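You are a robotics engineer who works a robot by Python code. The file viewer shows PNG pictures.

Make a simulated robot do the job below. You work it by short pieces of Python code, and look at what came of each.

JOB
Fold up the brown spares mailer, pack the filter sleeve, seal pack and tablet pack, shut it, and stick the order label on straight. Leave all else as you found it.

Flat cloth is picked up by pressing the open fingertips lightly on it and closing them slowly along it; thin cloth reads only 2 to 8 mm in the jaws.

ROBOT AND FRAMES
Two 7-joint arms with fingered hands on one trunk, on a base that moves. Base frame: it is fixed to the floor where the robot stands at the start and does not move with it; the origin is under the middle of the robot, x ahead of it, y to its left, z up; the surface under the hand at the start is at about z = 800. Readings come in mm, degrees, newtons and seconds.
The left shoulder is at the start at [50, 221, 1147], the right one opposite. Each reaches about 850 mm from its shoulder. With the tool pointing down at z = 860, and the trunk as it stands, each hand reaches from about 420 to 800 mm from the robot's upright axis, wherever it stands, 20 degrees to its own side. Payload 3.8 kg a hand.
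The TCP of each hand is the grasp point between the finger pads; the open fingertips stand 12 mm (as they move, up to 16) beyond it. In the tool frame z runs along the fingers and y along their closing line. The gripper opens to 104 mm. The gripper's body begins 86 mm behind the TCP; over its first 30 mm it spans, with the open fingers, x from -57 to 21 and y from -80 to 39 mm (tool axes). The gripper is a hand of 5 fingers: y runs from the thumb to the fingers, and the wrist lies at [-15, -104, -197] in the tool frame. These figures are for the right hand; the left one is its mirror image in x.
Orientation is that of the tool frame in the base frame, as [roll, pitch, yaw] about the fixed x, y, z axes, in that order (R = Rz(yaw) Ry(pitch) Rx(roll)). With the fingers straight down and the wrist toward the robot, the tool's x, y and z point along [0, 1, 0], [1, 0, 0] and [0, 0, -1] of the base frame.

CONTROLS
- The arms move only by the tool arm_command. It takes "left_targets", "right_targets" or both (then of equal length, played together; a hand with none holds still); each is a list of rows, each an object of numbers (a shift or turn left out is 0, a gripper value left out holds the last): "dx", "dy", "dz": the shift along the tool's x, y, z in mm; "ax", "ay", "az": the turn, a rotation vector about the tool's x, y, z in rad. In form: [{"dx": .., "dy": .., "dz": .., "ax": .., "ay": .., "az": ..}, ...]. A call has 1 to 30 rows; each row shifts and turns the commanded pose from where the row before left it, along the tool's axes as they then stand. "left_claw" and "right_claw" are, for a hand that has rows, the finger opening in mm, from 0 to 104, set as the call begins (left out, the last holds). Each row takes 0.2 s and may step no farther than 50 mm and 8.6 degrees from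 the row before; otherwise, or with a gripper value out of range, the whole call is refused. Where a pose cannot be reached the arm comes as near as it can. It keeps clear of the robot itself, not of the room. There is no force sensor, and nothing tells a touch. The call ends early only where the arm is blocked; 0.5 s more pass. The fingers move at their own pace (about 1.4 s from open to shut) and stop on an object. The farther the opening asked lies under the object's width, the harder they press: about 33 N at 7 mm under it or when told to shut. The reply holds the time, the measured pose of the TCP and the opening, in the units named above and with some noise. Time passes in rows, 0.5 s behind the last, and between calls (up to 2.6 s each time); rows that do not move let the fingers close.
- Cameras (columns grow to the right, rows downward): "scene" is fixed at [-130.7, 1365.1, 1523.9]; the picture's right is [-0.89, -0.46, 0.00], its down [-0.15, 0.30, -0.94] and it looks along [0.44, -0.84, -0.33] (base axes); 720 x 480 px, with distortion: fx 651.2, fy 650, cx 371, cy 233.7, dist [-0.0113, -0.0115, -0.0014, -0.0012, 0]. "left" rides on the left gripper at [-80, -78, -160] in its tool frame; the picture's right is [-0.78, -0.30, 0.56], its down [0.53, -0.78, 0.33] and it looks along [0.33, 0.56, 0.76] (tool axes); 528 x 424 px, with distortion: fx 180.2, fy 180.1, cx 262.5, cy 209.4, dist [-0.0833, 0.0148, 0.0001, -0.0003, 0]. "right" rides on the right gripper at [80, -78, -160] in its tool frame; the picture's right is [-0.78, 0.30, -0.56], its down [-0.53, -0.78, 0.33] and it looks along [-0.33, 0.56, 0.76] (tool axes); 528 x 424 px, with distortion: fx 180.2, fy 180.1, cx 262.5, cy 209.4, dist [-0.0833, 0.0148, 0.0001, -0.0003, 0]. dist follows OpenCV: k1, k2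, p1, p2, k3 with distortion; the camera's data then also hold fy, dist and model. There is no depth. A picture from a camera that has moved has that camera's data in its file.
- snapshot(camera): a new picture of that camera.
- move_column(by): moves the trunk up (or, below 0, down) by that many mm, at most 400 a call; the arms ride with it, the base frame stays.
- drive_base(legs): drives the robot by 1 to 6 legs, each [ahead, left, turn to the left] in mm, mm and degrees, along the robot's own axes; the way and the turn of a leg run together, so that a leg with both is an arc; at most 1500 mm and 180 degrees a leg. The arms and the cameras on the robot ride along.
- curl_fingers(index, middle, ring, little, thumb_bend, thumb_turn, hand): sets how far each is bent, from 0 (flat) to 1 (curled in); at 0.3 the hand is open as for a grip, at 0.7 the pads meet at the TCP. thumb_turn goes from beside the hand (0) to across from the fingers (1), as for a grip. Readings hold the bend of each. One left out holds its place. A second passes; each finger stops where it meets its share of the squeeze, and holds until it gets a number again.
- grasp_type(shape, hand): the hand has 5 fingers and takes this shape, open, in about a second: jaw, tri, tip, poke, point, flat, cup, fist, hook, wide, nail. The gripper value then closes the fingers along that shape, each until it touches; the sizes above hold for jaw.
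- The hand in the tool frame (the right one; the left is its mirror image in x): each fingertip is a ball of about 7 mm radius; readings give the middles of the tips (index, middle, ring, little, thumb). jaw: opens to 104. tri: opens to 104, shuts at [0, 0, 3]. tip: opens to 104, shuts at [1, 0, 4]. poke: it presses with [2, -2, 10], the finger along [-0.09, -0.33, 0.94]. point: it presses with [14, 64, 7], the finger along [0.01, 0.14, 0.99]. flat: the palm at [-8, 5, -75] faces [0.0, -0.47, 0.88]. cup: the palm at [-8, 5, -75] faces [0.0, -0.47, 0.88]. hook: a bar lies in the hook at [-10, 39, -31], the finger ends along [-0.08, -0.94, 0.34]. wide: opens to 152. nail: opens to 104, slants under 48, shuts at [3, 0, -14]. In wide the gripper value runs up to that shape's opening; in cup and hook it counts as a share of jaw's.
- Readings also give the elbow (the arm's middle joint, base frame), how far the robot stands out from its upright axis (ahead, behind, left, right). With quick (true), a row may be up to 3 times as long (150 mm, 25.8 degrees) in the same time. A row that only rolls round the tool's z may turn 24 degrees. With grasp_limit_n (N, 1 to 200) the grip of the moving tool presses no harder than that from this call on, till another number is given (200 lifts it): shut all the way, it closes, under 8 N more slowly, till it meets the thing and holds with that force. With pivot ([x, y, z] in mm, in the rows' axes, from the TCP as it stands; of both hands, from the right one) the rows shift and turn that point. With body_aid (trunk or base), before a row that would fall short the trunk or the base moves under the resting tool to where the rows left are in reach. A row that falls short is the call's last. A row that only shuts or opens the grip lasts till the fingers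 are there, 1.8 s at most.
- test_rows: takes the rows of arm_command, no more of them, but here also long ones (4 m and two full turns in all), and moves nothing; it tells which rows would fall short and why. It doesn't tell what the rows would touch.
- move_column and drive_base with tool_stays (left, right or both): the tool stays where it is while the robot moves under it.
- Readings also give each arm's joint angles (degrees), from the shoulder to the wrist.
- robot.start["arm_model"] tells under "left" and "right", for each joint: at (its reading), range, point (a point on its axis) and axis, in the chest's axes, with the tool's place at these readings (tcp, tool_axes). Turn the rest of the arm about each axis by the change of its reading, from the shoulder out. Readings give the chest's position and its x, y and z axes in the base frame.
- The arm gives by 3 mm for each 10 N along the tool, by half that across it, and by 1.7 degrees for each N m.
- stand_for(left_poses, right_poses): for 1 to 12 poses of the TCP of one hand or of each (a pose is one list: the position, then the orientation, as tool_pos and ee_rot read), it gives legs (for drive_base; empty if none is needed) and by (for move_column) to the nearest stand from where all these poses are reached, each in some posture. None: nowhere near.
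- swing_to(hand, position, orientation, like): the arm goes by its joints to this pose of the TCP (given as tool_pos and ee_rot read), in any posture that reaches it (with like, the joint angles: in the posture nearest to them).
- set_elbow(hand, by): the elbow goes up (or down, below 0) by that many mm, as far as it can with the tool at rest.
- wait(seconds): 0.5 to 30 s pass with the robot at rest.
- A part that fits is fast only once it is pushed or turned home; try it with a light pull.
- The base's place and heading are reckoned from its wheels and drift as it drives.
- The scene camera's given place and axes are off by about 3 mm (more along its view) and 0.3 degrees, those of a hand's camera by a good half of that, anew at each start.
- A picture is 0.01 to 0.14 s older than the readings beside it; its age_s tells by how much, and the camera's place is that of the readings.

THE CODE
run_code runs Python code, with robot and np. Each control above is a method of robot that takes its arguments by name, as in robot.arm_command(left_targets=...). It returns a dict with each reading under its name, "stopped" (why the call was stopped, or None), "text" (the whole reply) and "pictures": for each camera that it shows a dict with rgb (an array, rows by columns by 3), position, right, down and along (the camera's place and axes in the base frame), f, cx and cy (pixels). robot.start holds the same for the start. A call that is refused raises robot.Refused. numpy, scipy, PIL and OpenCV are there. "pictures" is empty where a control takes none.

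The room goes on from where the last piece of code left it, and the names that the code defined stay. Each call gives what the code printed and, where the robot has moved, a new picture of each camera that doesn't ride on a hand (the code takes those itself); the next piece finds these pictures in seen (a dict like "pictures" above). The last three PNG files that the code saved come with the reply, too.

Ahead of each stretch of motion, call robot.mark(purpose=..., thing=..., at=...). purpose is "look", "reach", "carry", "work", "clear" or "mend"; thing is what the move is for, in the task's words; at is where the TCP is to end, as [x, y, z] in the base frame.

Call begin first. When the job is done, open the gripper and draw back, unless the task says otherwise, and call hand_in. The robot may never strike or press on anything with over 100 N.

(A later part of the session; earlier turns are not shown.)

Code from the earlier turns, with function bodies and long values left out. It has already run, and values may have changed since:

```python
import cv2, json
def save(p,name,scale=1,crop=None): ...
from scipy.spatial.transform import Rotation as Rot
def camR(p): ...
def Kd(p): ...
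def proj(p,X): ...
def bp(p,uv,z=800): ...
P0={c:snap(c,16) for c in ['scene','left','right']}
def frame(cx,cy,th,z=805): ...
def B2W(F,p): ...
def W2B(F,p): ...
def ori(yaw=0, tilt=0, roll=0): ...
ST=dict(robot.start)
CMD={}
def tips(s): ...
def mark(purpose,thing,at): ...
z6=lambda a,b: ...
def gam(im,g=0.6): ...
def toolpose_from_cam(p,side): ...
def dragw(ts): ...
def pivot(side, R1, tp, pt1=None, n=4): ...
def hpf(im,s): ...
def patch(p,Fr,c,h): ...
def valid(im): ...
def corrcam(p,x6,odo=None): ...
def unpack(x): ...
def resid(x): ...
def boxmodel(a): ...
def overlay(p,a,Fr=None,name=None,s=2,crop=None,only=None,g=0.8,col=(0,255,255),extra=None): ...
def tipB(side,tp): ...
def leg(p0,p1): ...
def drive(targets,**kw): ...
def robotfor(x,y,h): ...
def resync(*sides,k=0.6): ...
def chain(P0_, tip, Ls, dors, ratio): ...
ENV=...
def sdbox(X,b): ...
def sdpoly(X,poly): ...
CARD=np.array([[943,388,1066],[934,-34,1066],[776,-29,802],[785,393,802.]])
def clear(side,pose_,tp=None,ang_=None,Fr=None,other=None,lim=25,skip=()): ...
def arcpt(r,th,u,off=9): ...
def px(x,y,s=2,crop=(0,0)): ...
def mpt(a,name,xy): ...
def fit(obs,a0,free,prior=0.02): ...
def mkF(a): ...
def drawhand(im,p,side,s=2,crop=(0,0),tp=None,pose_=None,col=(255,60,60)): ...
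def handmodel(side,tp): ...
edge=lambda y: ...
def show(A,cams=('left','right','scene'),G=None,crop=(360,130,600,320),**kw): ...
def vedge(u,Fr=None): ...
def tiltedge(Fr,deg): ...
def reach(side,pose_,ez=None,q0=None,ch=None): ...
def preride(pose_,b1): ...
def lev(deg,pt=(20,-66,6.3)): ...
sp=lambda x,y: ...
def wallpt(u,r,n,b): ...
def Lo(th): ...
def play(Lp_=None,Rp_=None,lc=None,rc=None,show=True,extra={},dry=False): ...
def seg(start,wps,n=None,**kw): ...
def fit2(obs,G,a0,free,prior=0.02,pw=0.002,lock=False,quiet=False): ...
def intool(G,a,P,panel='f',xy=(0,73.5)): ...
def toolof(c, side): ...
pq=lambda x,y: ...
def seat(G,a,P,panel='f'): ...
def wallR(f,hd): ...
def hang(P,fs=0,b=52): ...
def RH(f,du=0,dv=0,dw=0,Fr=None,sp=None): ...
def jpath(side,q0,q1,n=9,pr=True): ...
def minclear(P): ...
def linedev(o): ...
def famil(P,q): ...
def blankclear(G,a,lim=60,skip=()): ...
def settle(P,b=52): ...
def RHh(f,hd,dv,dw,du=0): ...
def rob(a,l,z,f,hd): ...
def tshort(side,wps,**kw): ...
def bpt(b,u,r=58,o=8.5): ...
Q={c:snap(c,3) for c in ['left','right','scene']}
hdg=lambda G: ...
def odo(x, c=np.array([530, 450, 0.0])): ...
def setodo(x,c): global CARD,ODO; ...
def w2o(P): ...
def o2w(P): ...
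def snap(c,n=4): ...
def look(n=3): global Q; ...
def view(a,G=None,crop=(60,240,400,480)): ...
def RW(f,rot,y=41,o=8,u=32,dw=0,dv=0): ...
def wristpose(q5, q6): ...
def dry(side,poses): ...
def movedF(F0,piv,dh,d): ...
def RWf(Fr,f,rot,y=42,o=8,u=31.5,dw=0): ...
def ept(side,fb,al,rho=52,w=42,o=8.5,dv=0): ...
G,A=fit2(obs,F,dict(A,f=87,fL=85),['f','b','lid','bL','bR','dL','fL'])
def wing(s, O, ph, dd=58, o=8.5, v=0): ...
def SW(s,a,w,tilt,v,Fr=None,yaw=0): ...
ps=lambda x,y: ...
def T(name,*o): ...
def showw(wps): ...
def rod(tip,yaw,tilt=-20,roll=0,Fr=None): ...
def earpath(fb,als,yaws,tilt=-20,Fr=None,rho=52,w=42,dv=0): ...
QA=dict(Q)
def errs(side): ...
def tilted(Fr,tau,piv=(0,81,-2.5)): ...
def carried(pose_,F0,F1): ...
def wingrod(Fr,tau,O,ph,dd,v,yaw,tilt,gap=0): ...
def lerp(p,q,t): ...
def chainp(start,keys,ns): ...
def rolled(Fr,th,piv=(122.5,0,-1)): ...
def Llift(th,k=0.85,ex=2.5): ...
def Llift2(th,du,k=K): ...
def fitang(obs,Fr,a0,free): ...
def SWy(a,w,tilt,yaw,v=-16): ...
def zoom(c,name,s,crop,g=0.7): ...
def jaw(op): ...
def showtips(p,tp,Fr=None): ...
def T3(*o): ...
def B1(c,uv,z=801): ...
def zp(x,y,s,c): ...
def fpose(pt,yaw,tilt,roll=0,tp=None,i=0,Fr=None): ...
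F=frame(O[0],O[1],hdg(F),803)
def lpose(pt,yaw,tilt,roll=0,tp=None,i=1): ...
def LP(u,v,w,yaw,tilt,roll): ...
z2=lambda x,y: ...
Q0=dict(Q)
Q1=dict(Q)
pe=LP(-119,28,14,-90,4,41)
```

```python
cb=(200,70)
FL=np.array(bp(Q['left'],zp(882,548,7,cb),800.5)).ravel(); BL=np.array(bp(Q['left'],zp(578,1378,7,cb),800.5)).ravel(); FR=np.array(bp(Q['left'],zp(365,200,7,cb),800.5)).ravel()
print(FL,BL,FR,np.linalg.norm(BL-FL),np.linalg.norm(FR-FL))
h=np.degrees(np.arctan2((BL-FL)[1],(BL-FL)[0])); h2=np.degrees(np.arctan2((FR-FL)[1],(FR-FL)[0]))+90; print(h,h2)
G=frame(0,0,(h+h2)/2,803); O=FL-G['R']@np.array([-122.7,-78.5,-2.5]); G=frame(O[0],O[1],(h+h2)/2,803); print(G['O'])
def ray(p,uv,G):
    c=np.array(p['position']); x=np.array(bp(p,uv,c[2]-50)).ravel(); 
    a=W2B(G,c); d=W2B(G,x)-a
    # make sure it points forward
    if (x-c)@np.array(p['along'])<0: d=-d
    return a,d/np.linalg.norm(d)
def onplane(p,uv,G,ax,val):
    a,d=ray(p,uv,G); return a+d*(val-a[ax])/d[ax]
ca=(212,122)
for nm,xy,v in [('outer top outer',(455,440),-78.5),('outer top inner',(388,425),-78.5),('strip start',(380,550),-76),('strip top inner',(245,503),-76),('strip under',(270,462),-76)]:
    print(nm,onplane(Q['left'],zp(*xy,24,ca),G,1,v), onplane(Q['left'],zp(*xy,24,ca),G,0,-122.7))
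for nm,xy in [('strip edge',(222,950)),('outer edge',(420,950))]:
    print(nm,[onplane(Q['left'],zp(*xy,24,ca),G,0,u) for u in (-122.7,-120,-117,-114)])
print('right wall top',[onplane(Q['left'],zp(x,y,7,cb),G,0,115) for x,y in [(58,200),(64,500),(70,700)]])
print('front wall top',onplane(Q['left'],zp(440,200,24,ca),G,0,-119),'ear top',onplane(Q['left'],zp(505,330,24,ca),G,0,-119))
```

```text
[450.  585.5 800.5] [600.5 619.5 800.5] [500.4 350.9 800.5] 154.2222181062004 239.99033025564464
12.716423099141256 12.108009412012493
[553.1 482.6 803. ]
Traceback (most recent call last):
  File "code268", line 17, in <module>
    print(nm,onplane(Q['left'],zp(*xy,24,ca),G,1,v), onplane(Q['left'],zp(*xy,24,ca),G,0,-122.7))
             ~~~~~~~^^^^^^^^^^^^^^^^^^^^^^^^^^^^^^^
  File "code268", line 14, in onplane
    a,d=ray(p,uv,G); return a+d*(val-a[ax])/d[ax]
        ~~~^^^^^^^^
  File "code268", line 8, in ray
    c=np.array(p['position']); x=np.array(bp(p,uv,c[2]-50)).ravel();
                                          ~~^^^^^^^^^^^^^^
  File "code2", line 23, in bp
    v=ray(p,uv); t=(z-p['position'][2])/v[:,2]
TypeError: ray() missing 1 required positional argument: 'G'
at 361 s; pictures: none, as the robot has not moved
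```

```python
import linecache
def ray(p,uv):
    K,d=Kd(p)
    n=cv2.undistortPointsIter(np.array(uv,float).reshape(-1,1,2),K,d,None,None,(3,100,1e-9)).reshape(-1,2)
    v=np.c_[n,np.ones(len(n))]@camR(p)
    return v/np.linalg.norm(v,axis=1,keepdims=True)
def onplane(p,uv,G,ax,val):
    a=W2B(G,np.array(p['position'])); d=ray(p,[uv])[0]@G['R']; return a+d*(val-a[ax])/d[ax]
print(W2B(G,Q['left']['position']))
for nm,xy,v in [('outer top outer',(455,440),-78.5),('outer top inner',(388,425),-78.5),('strip start',(380,550),-76),('strip top inner',(245,503),-76),('strip under',(270,462),-76)]:
    print(nm,onplane(Q['left'],zp(*xy,24,ca),G,1,v), onplane(Q['left'],zp(*xy,24,ca),G,0,-121))
for nm,xy in [('strip edge',(222,950)),('outer edge',(420,950))]:
    print(nm,[onplane(Q['left'],zp(*xy,24,ca),G,0,u) for u in (-122.7,-120,-117,-114)])
print('right wall top',[onplane(Q['left'],zp(x,y,7,cb),G,0,115) for x,y in [(58,200),(64,500),(70,700)]])
print('front wall top',onplane(Q['left'],zp(440,200,24,ca),G,0,-119),'ear top',onplane(Q['left'],zp(505,330,24,ca),G,0,-119))
print('L tips in G',W2B(G,B2W(F,tips('left'))))
```

```text
[-237.8 -116.6   89.6]
outer top outer [-119.1  -78.5   69.9] [-121.   -79.1   70.2]
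outer top inner [-118.1  -78.5   71.6] [-121.   -79.4   72. ]
strip start [-120.9  -76.    72. ] [-121.   -76.    72.1]
strip top inner [-117.6  -76.    75.3] [-121.   -77.1   75.7]
strip under [-114.1  -76.    74.2] [-121.   -78.3   75.1]
strip edge [array([-122.7,  -65.1,   76.2]), array([-120. ,  -63.9,   75.9]), array([-117. ,  -62.5,   75.6]), array([-114. ,  -61.2,   75.2])]
outer edge [array([-122.7,  -65.2,   70.7]), array([-120. ,  -64. ,   70.2]), array([-117. ,  -62.6,   69.8]), array([-114. ,  -61.3,   69.3])]
right wall top [array([115. , -72. ,  73.1]), array([115. ,   0.8,  72.2]), array([115. ,  60.4,  71.4])]
front wall top [-119.   -84.8   70.6] ear top [-119.   -81.5   68.7]
L tips in G [[-109.7   21.1   23. ]
 [-109.2   35.2   33.8]
 [-108.2   44.7   46.5]
 [-108.8   47.5   65.7]
 [-128.2   28.1   28.2]]
at 361 s; pictures: none, as the robot has not moved
```

```python
def strip(show=True):
    look(12)
    zoom('left','a.png',9,(200,110,290,250),0.4); zoom('right','b.png',12,(205,120,295,190),0.4)
Q2=dict(Q)
play([CMD['left']]*4,None,lc=0,extra=dict(grasp_limit_n=7)); print(tips('left'),ST['left_bend'])
strip()
save(np.hstack([gam(q['left']['rgb'],0.4)[120:230,210:260] for q in (Q2,Q)]),'a.png',12)
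```

```text
left box [-117.8   27.7   25.8] err [ 1.2 -0.3 11.8] aerr [-0.4 -0.4  0.1] w 11.8 elbow [150.6, 858.7, 1067.2] q [ 63.  64. -76. 105. 109. -29. -99.]
right box [137.6 -44.3 140.9] err [ 4.2 -2.9  4.9] aerr [-0.3  0.2  0. ] w 86.6 elbow [323.7, -71.5, 1077.3] q [ 65.  65. -58. 128.  85. -54.  -6.]
[[-104.1   24.    20.1]
 [-106.9   38.    30.7]
 [-108.4   48.    44. ]
 [-109.3   51.4   62.9]
 [-126.8   30.5   25.1]] [0.67, 0.68, 0.69, 0.7, 0.65, 1.0]
at 362 s; pictures: scene, b.png, a.png
```

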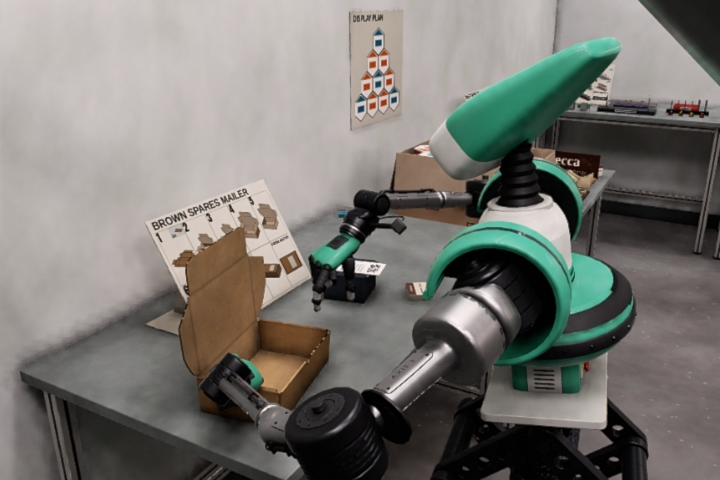

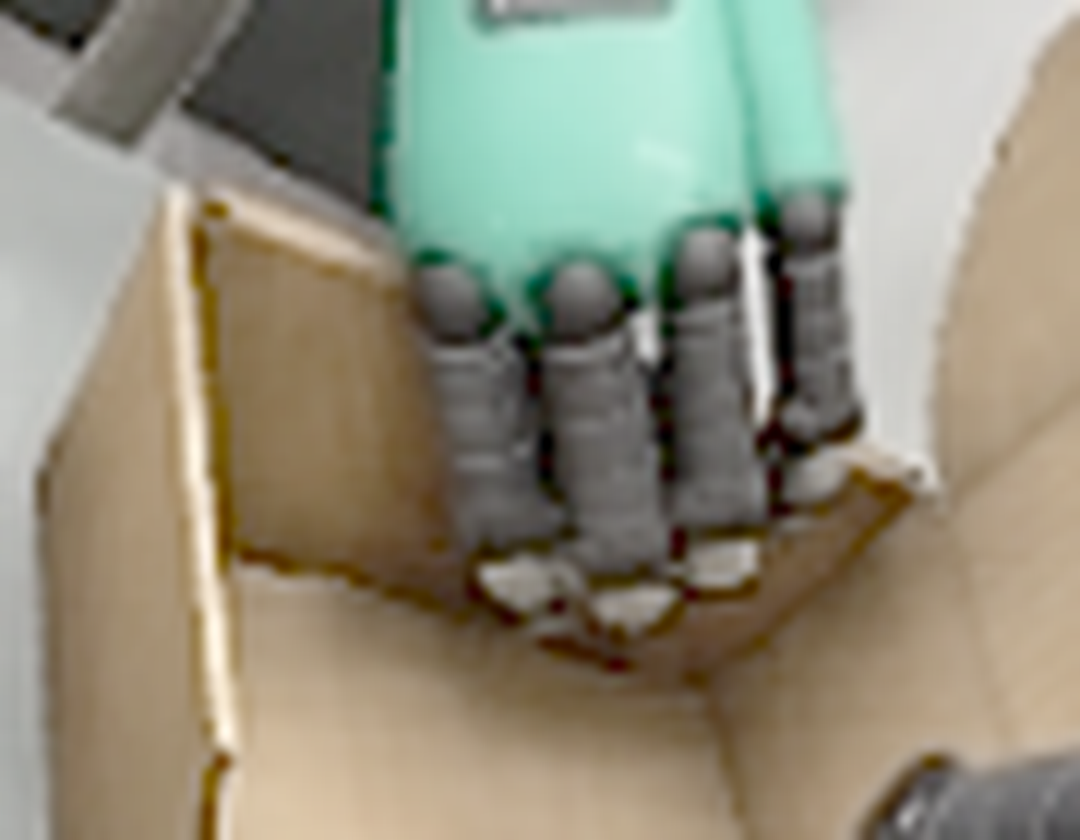

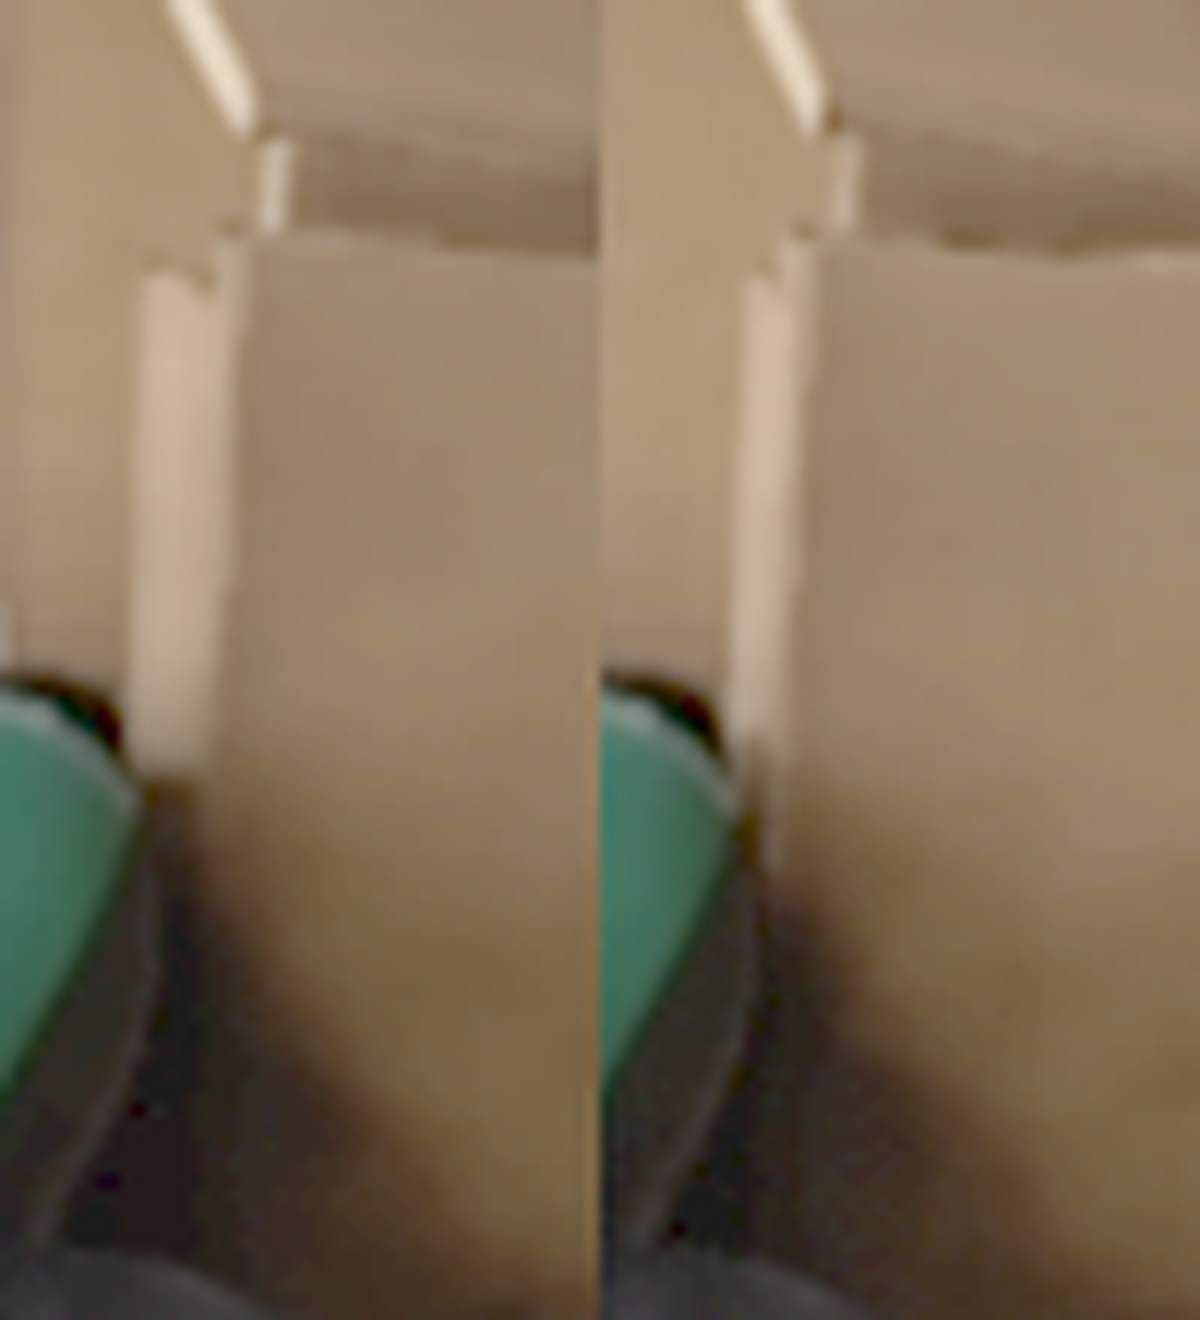

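```python
Q3=dict(Q)
play([CMD['left']]*3,None,lc=26); print(tips('left'),ST['left_bend'])
strip()
save(np.hstack([gam(q['left']['rgb'],0.4)[120:230,205:255] for q in (Q2,Q3,Q)]),'a.png',11)
```

```text
left box [-117.5   26.8   24.4] err [ 1.5 -1.2 10.4] aerr [-1.2 -0.7 -0.2] w 27.3 elbow [153.6, 856.3, 1065.2] q [ 63.  64. -76. 104. 110. -30. -99.]
right box [137.6 -44.1 140.8] err [ 4.2 -2.7  4.8] aerr [-0.3  0.2  0. ] w 86.6 elbow [323.7, -71.5, 1077.3] q [ 65.  65. -58. 128.  85. -54.  -6.]
[[ -96.5   24.    19.3]
 [ -97.1   37.4   29.5]
 [ -97.9   46.7   43.3]
 [ -97.1   50.6   62.2]
 [-138.1   29.5   20.3]] [0.59, 0.6, 0.6, 0.61, 0.59, 1.0]
at 364 s; pictures: scene, b.png, a.png
```

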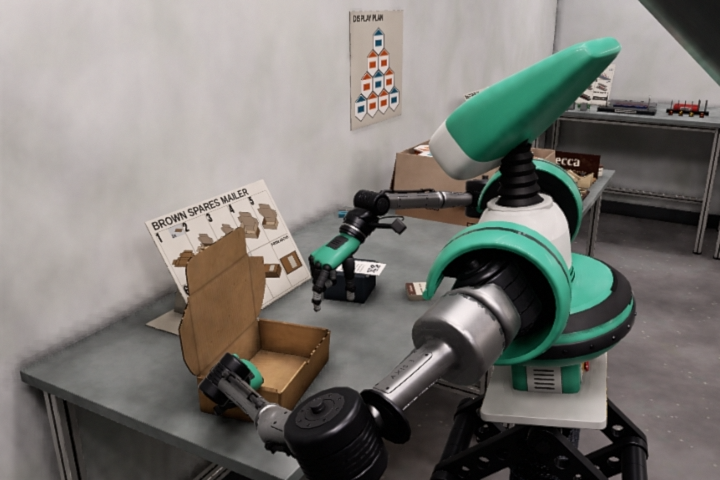

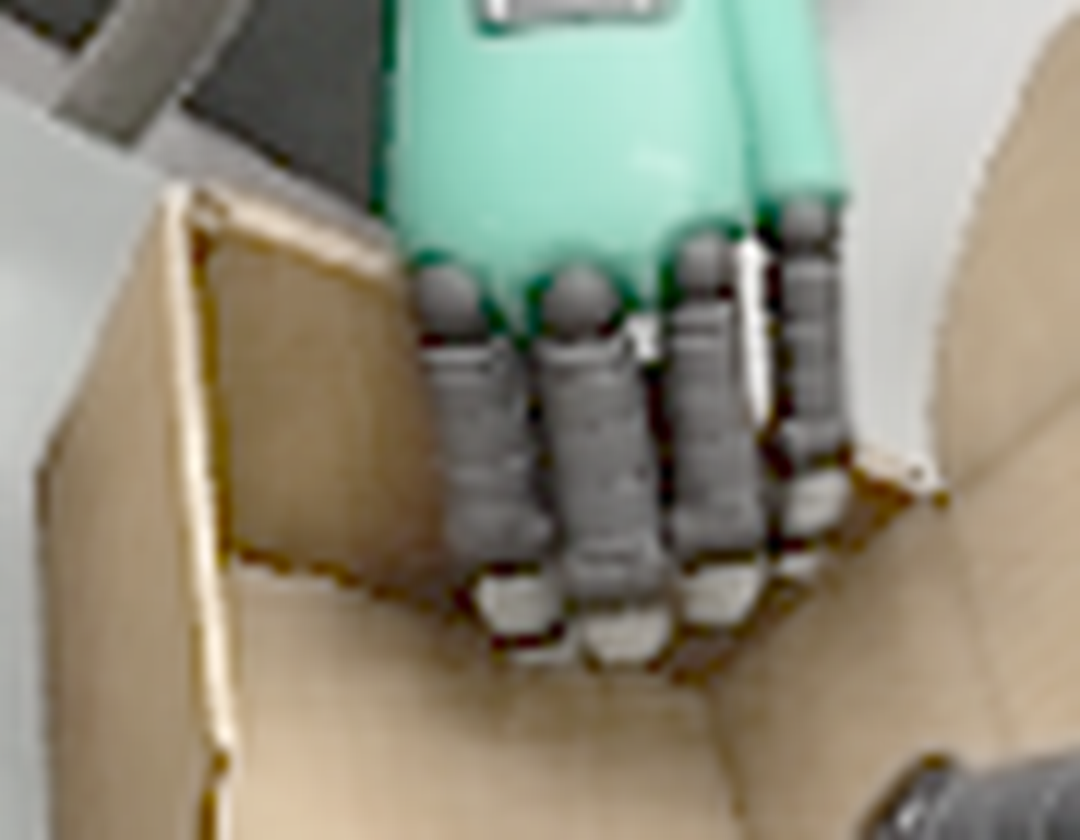

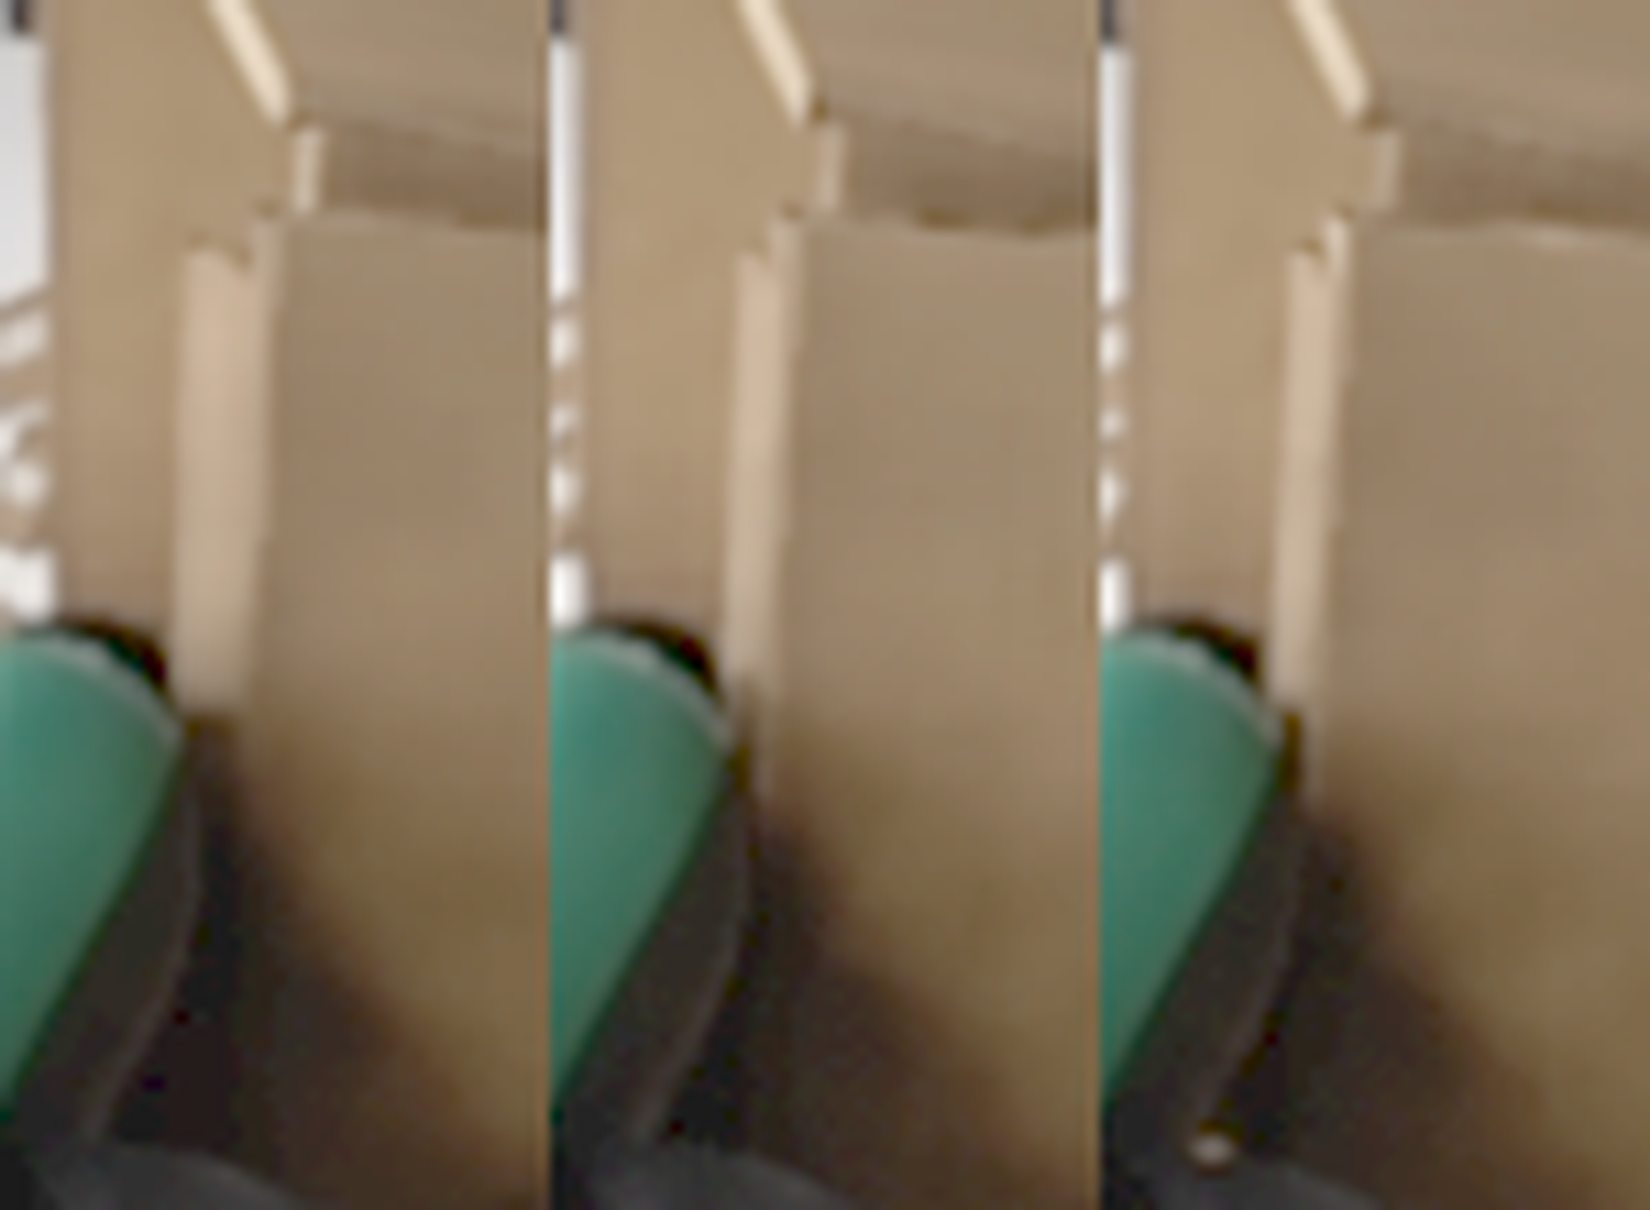

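```python
Q4=dict(Q)
pf=LP(-118,28,38,-90,4,41)
mark('clear','top of the left side wall',pf[0])
play(chainp(CMD['left'],[pf],[6]),None); print(tips('left'),ST['left_bend'])
strip()
save(np.hstack([gam(q['left']['rgb'],0.4)[120:230,205:265] for q in (Q0,Q4,Q)]),'a.png',9)
```

```text
left box [-118.1   28.6   38.1] err [-0.1  0.6  0.1] aerr [-0.1  0.  -0.2] w 26.5 elbow [154.0, 859.5, 1064.6] q [ 64.  65. -75. 106. 107. -30. -96.]
right box [136.7 -42.3 138.9] err [ 3.3 -0.9  2.9] aerr [-0.5  0.1 -0.1] w 86.6 elbow [323.7, -71.5, 1077.3] q [ 65.  65. -58. 128.  85. -54.  -6.]
[[ -97.2   25.6   31.8]
 [ -97.6   39.1   43.2]
 [ -98.3   48.1   57.2]
 [ -97.2   51.7   76.1]
 [-138.7   31.4   34.3]] [0.6, 0.6, 0.6, 0.61, 0.59, 1.0]
at 365 s; pictures: scene, b.png, a.png
```

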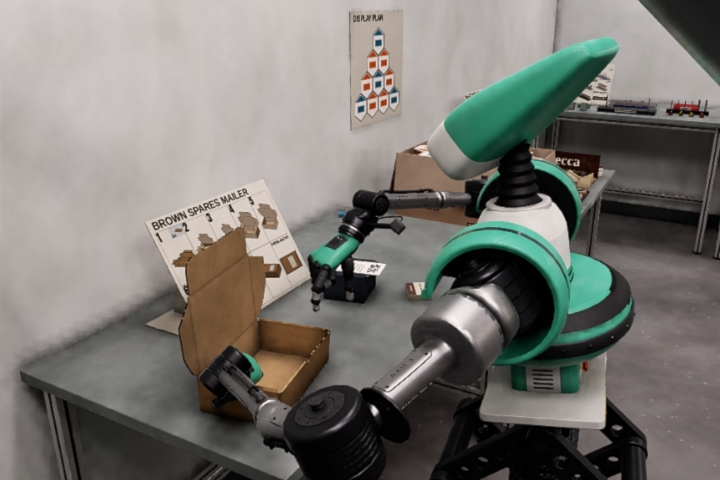

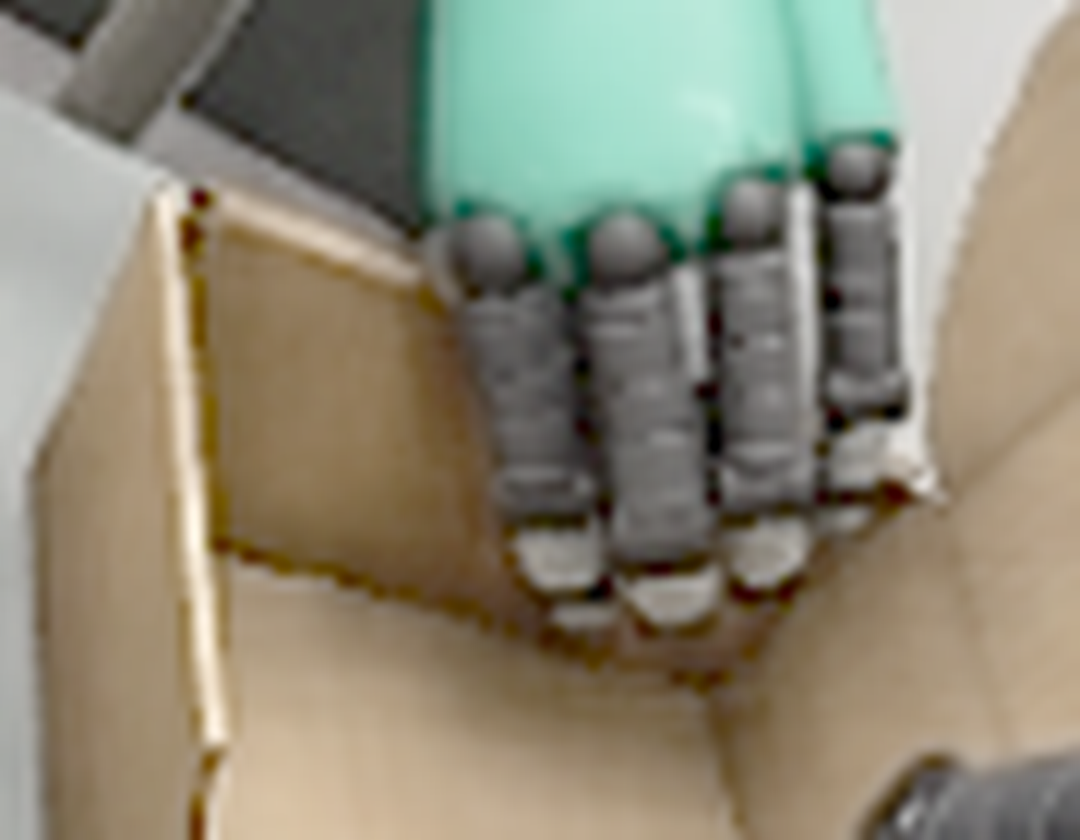

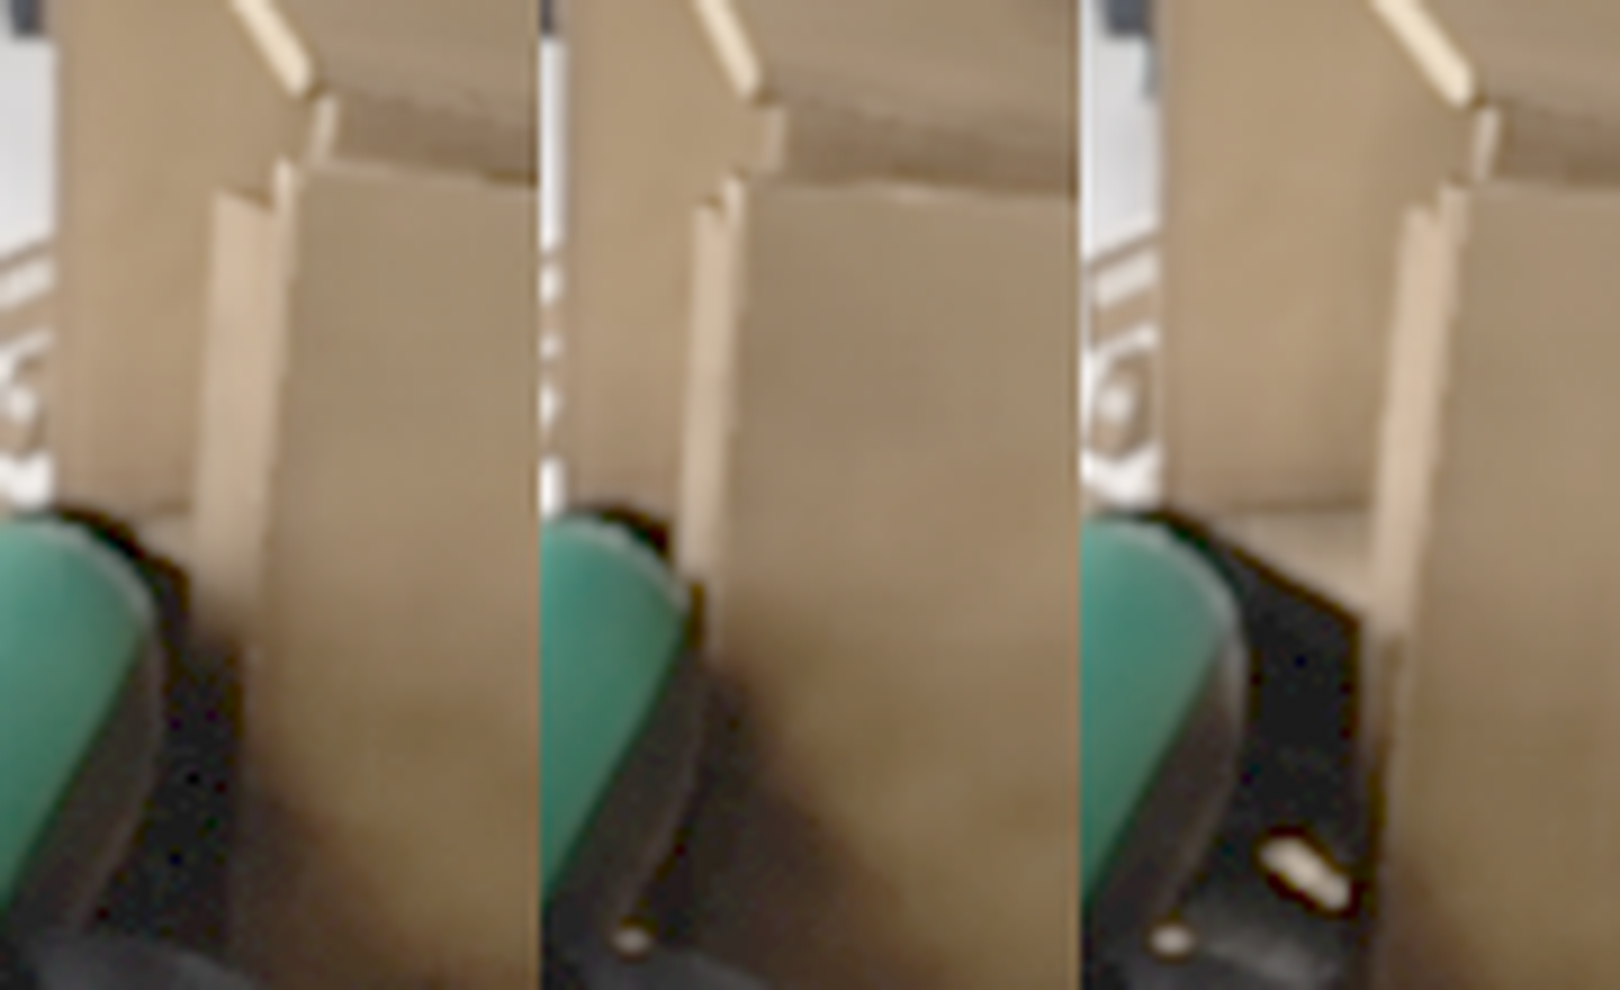

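```python
F=G; A.update(f=85,rL=180,sL=90)
print(ENV, CARD)
am=robot.start['arm_model']['right']; print(am['range'])
```

```text
{'disp': (array([637.9,  25.7, 838. ]), (54, 57, 38), np.float64(14.100609974872093)), 'label': (array([611.6,  18.7, 877. ]), (58, 38, 1), np.float64(14.100609974872093)), 'sleeve': (array([478.5, -53.8, 810. ]), (28.5, 37.5, 10), np.float64(32.10060997487209)), 'carton': (array([ 661.6, -925.2,  880. ]), (245, 205, 120), np.float64(0.7006099748720929)), 'table': (array([704.6,  30. , 788. ]), (341, 655, 12.5), np.float64(0.7006099748720929)), 'orange': (array([953.8, -80.9, 808. ]), (40, 25, 8), np.float64(12.100609974872093)), 'blue': (array([ 970.4, -533.6,  808. ]), (42, 25, 8), np.float64(40.10060997487209)), 'ntable': (array([  733.7, -1090.6,   686. ]), (400, 450, 13), np.float64(0.7006099748720929))} [[ 933.5  418.7 1066. ]
 [ 940.    -3.3 1066. ]
 [ 781.9   -4.1  802. ]
 [ 775.4  417.9  802. ]]
[[-66.0, 170.0], [-23.0, 147.0], [-147.0, 147.0], [2.0, 144.0], [-164.0, 164.0], [-115.0, 115.0], [-172.0, 172.0]]
at 365 s; pictures: none, as the robot has not moved
```

```python
g=globals(); 
for k,v in list(g.items()):
    if isinstance(v,dict):
        if 'chest position' in v: print('R',k,v['chest position'],np.round(v['chest axes'][0],2),v.get('robot x, y, heading'),v.get('trunk travel left (down, up)'),v.get('stands out'))
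        elif 'rgb' in v and v['rgb'].shape[1]==720: print('P',k,end='; ')
        elif 'scene' in v: print('Q',k,end='; ')
def WP(pt,yaw,tilt=0,roll=0):
    W=frame(0,0,0,0); return np.array(pt,float),W['R']@ori(yaw,tilt,roll)
def aslist(p): return [*map(float,p[0]),*map(float,Rot.from_matrix(p[1]).as_euler('xyz',degrees=True))]
gO=WP([953,-88,812],12,2); gB=WP([970,-534,812],-50,3,6)
print(); print(aslist(gO),aslist(gB))
print(robot.stand_for(left_poses=[aslist(gO)],right_poses=[aslist(gB)])['text'])
print(robot.stand_for(left_poses=[aslist(gO)])['text'])
print(robot.stand_for(right_poses=[aslist(gB)])['text'])
```

```text
Q seen; R r [71.5, 362.8, 1150.6] [ 1.   0.2 -0.1] [60.1, 359.8, 10.4] [-223.0, 234.0] [562.0, 342.0, 545.0, 549.0]
Q P0; P sc; R ST [70.9, 362.7, 1150.3] [ 1.   0.2 -0.1] [60.1, 359.8, 10.4] [-223.0, 234.0] [560.0, 342.0, 544.0, 549.0]
Q P3; Q P5; Q P6; Q Q; Q CORR; P S3; P Sc; P S_; P s_; Q QA; Q Q1; Q Qprev; Q Q0; Q Q2; Q Q3; Q Q4; 
[953.0, -88.0, 812.0, 178.0, 0.0, 101.99999999999999] [970.0, -534.0, 812.0, 177.0, -5.999999999999996, 39.99999999999998]
legs: [[150.0, -525.0, 0.0], [0.0, 0.0, -15.0]]
by: -100.0
legs: [[150.0, -375.0, 0.0], [0.0, 0.0, -30.0]]
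by: -100.0
legs: [[150.0, -450.0, 0.0]]
by: -100.0
at 365 s; pictures: scene
```

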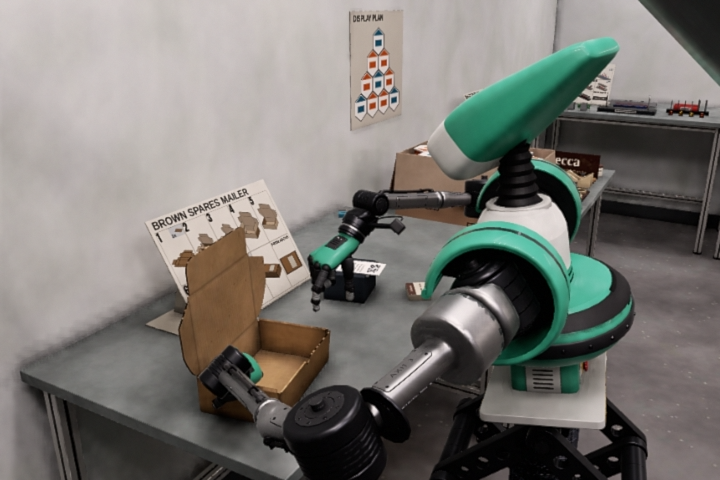

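```python
ims=[]
for k in ['P0','P3','P5','P6','QA','sc','S3','Sc','S_']:
    v=g[k]; v=v['scene'] if 'scene' in v else v
    if isinstance(v,dict) and 'rgb' in v:
        im=np.ascontiguousarray(v['rgb'].copy()); cv2.putText(im,k,(10,30),0,1,(255,0,0),2); ims.append(im)
while len(ims)%3: ims.append(np.zeros_like(ims[0]))
save(np.vstack([np.hstack(ims[i:i+3]) for i in range(0,len(ims),3)]),'a.png',0.8)
print(robot.start['chest position'],robot.start['chest axes'],robot.start['trunk travel left (down, up)'],robot.start['stands out'])
print(robot.start['arm_model']['right']['point'][:4])
import re
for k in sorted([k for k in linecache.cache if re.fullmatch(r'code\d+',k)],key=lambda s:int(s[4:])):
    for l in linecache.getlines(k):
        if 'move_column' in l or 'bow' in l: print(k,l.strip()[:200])
```

```text
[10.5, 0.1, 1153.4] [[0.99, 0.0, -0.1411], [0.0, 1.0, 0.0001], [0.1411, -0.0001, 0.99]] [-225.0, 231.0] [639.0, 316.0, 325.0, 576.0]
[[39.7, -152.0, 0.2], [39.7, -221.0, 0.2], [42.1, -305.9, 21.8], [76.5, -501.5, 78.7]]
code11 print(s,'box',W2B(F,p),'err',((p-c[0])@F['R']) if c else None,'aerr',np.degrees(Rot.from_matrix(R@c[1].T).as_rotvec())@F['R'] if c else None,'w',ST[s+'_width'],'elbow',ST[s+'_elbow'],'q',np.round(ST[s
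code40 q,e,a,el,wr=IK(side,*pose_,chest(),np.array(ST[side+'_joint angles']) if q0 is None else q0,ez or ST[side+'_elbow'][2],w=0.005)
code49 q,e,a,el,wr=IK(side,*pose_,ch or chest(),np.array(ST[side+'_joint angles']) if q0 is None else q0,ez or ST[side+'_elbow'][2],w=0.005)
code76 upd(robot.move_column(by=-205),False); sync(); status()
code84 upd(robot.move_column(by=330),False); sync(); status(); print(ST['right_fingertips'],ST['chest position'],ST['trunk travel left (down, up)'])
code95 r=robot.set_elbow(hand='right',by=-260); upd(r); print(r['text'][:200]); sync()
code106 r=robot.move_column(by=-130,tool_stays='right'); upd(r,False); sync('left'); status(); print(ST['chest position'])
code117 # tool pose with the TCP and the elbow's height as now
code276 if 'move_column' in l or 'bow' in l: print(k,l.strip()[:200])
at 365 s; pictures: a.png
```

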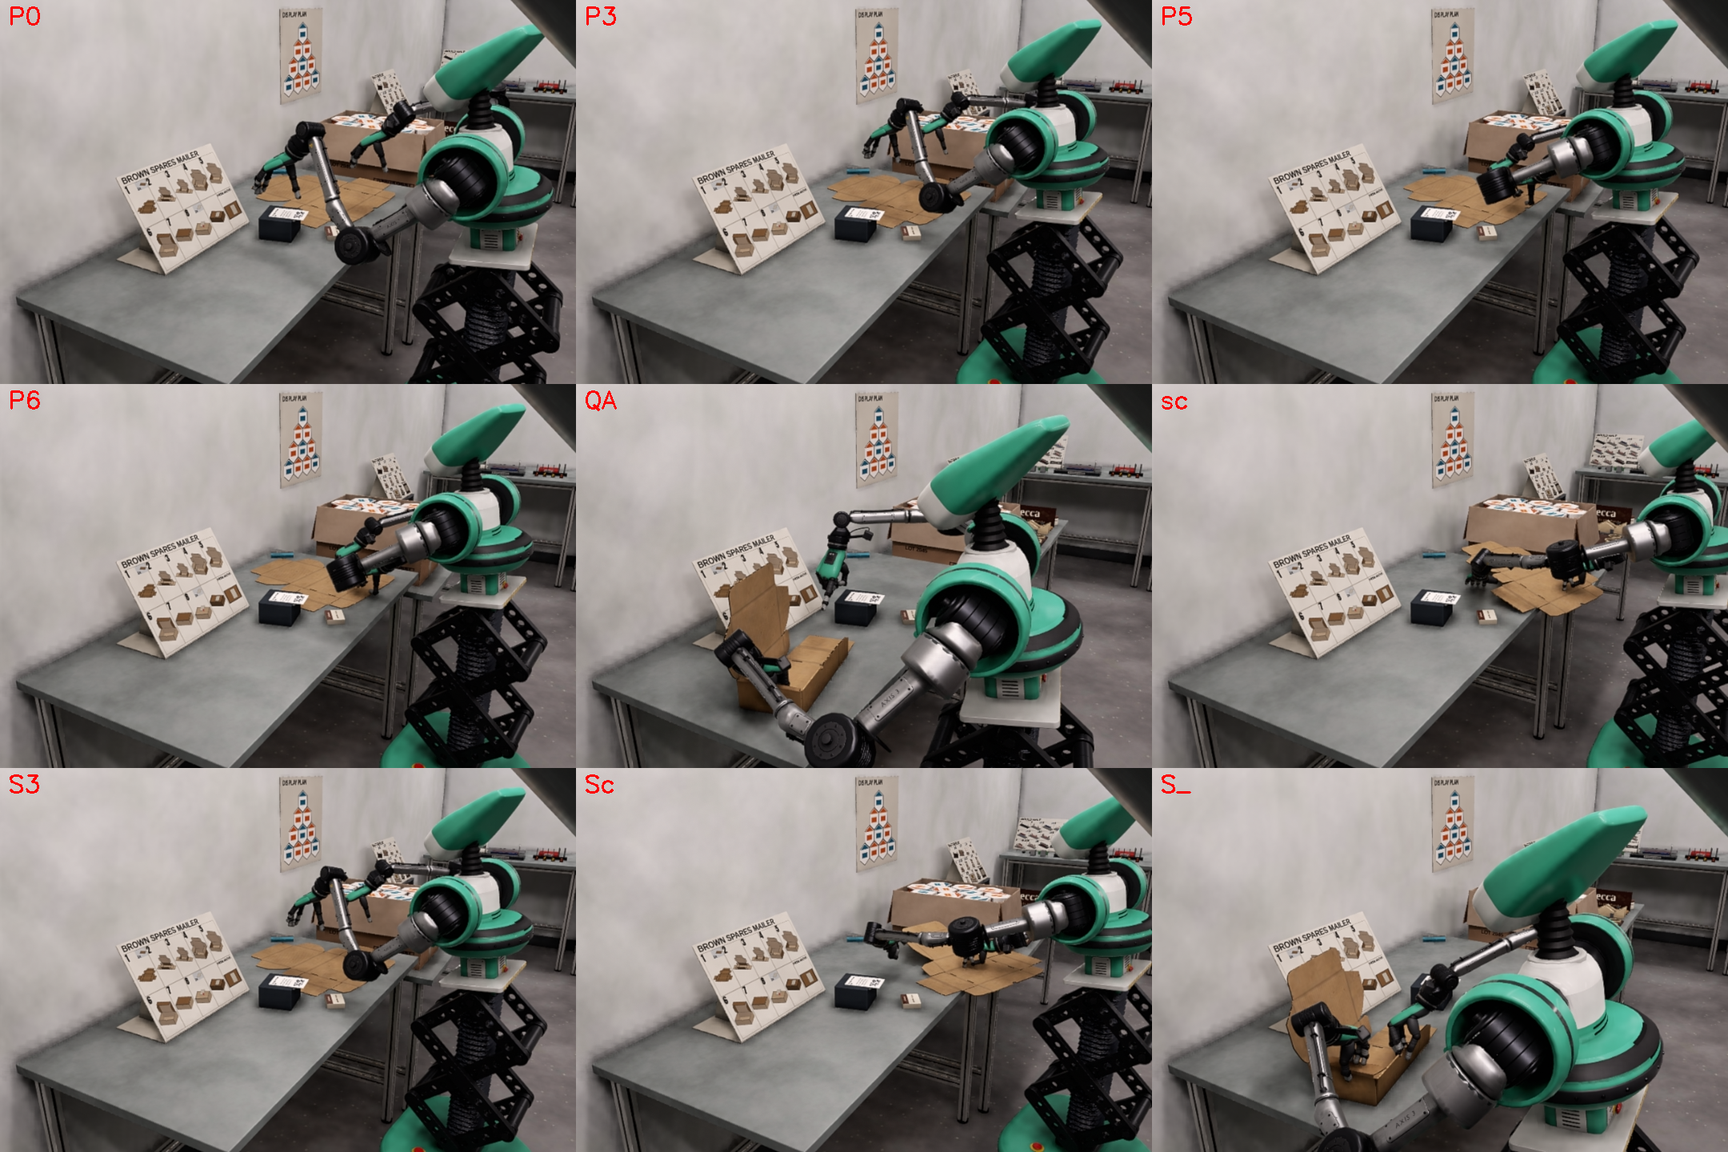

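```python
p=P0['scene']
def sideview(p,y,x0=-350,x1=450,z0=300,z1=1400,s=1.1):
    xs=x1-np.arange(int((x1-x0)*s))/s; zs=z1-np.arange(int((z1-z0)*s))/s
    X=np.stack([np.repeat(xs[None],len(zs),0),np.full((len(zs),len(xs)),y),np.repeat(zs[:,None],len(xs),1)],-1)
    uv=np.nan_to_num(proj(p,X),nan=-10).astype(np.float32); im=np.ascontiguousarray(gam(cv2.remap(p['rgb'],uv[...,0],uv[...,1],cv2.INTER_CUBIC),0.55))
    for x in range(-300,x1,100):
        c=int((x1-x)*s); cv2.line(im,(c,0),(c,im.shape[0]),(0,255,255),1); cv2.putText(im,str(x),(c+2,14),0,0.5,(255,0,0),1)
    for z in range(z0,z1,100):
        r=int((z1-z)*s); cv2.line(im,(0,r),(im.shape[1],r),(0,255,255),1); cv2.putText(im,str(z),(2,r-2),0,0.5,(255,0,0),1)
    return im
print(p['position'])
save(np.hstack([sideview(p,0),sideview(p,120)]),'a.png')
save(gam(Q['right']['rgb'],0.55),'b.png',2); save(gam(QA['left']['rgb'],0.55),'c.png',2)
```

```text
[-130.7 1365.1 1523.9]
at 365 s; pictures: a.png, b.png, c.png
```

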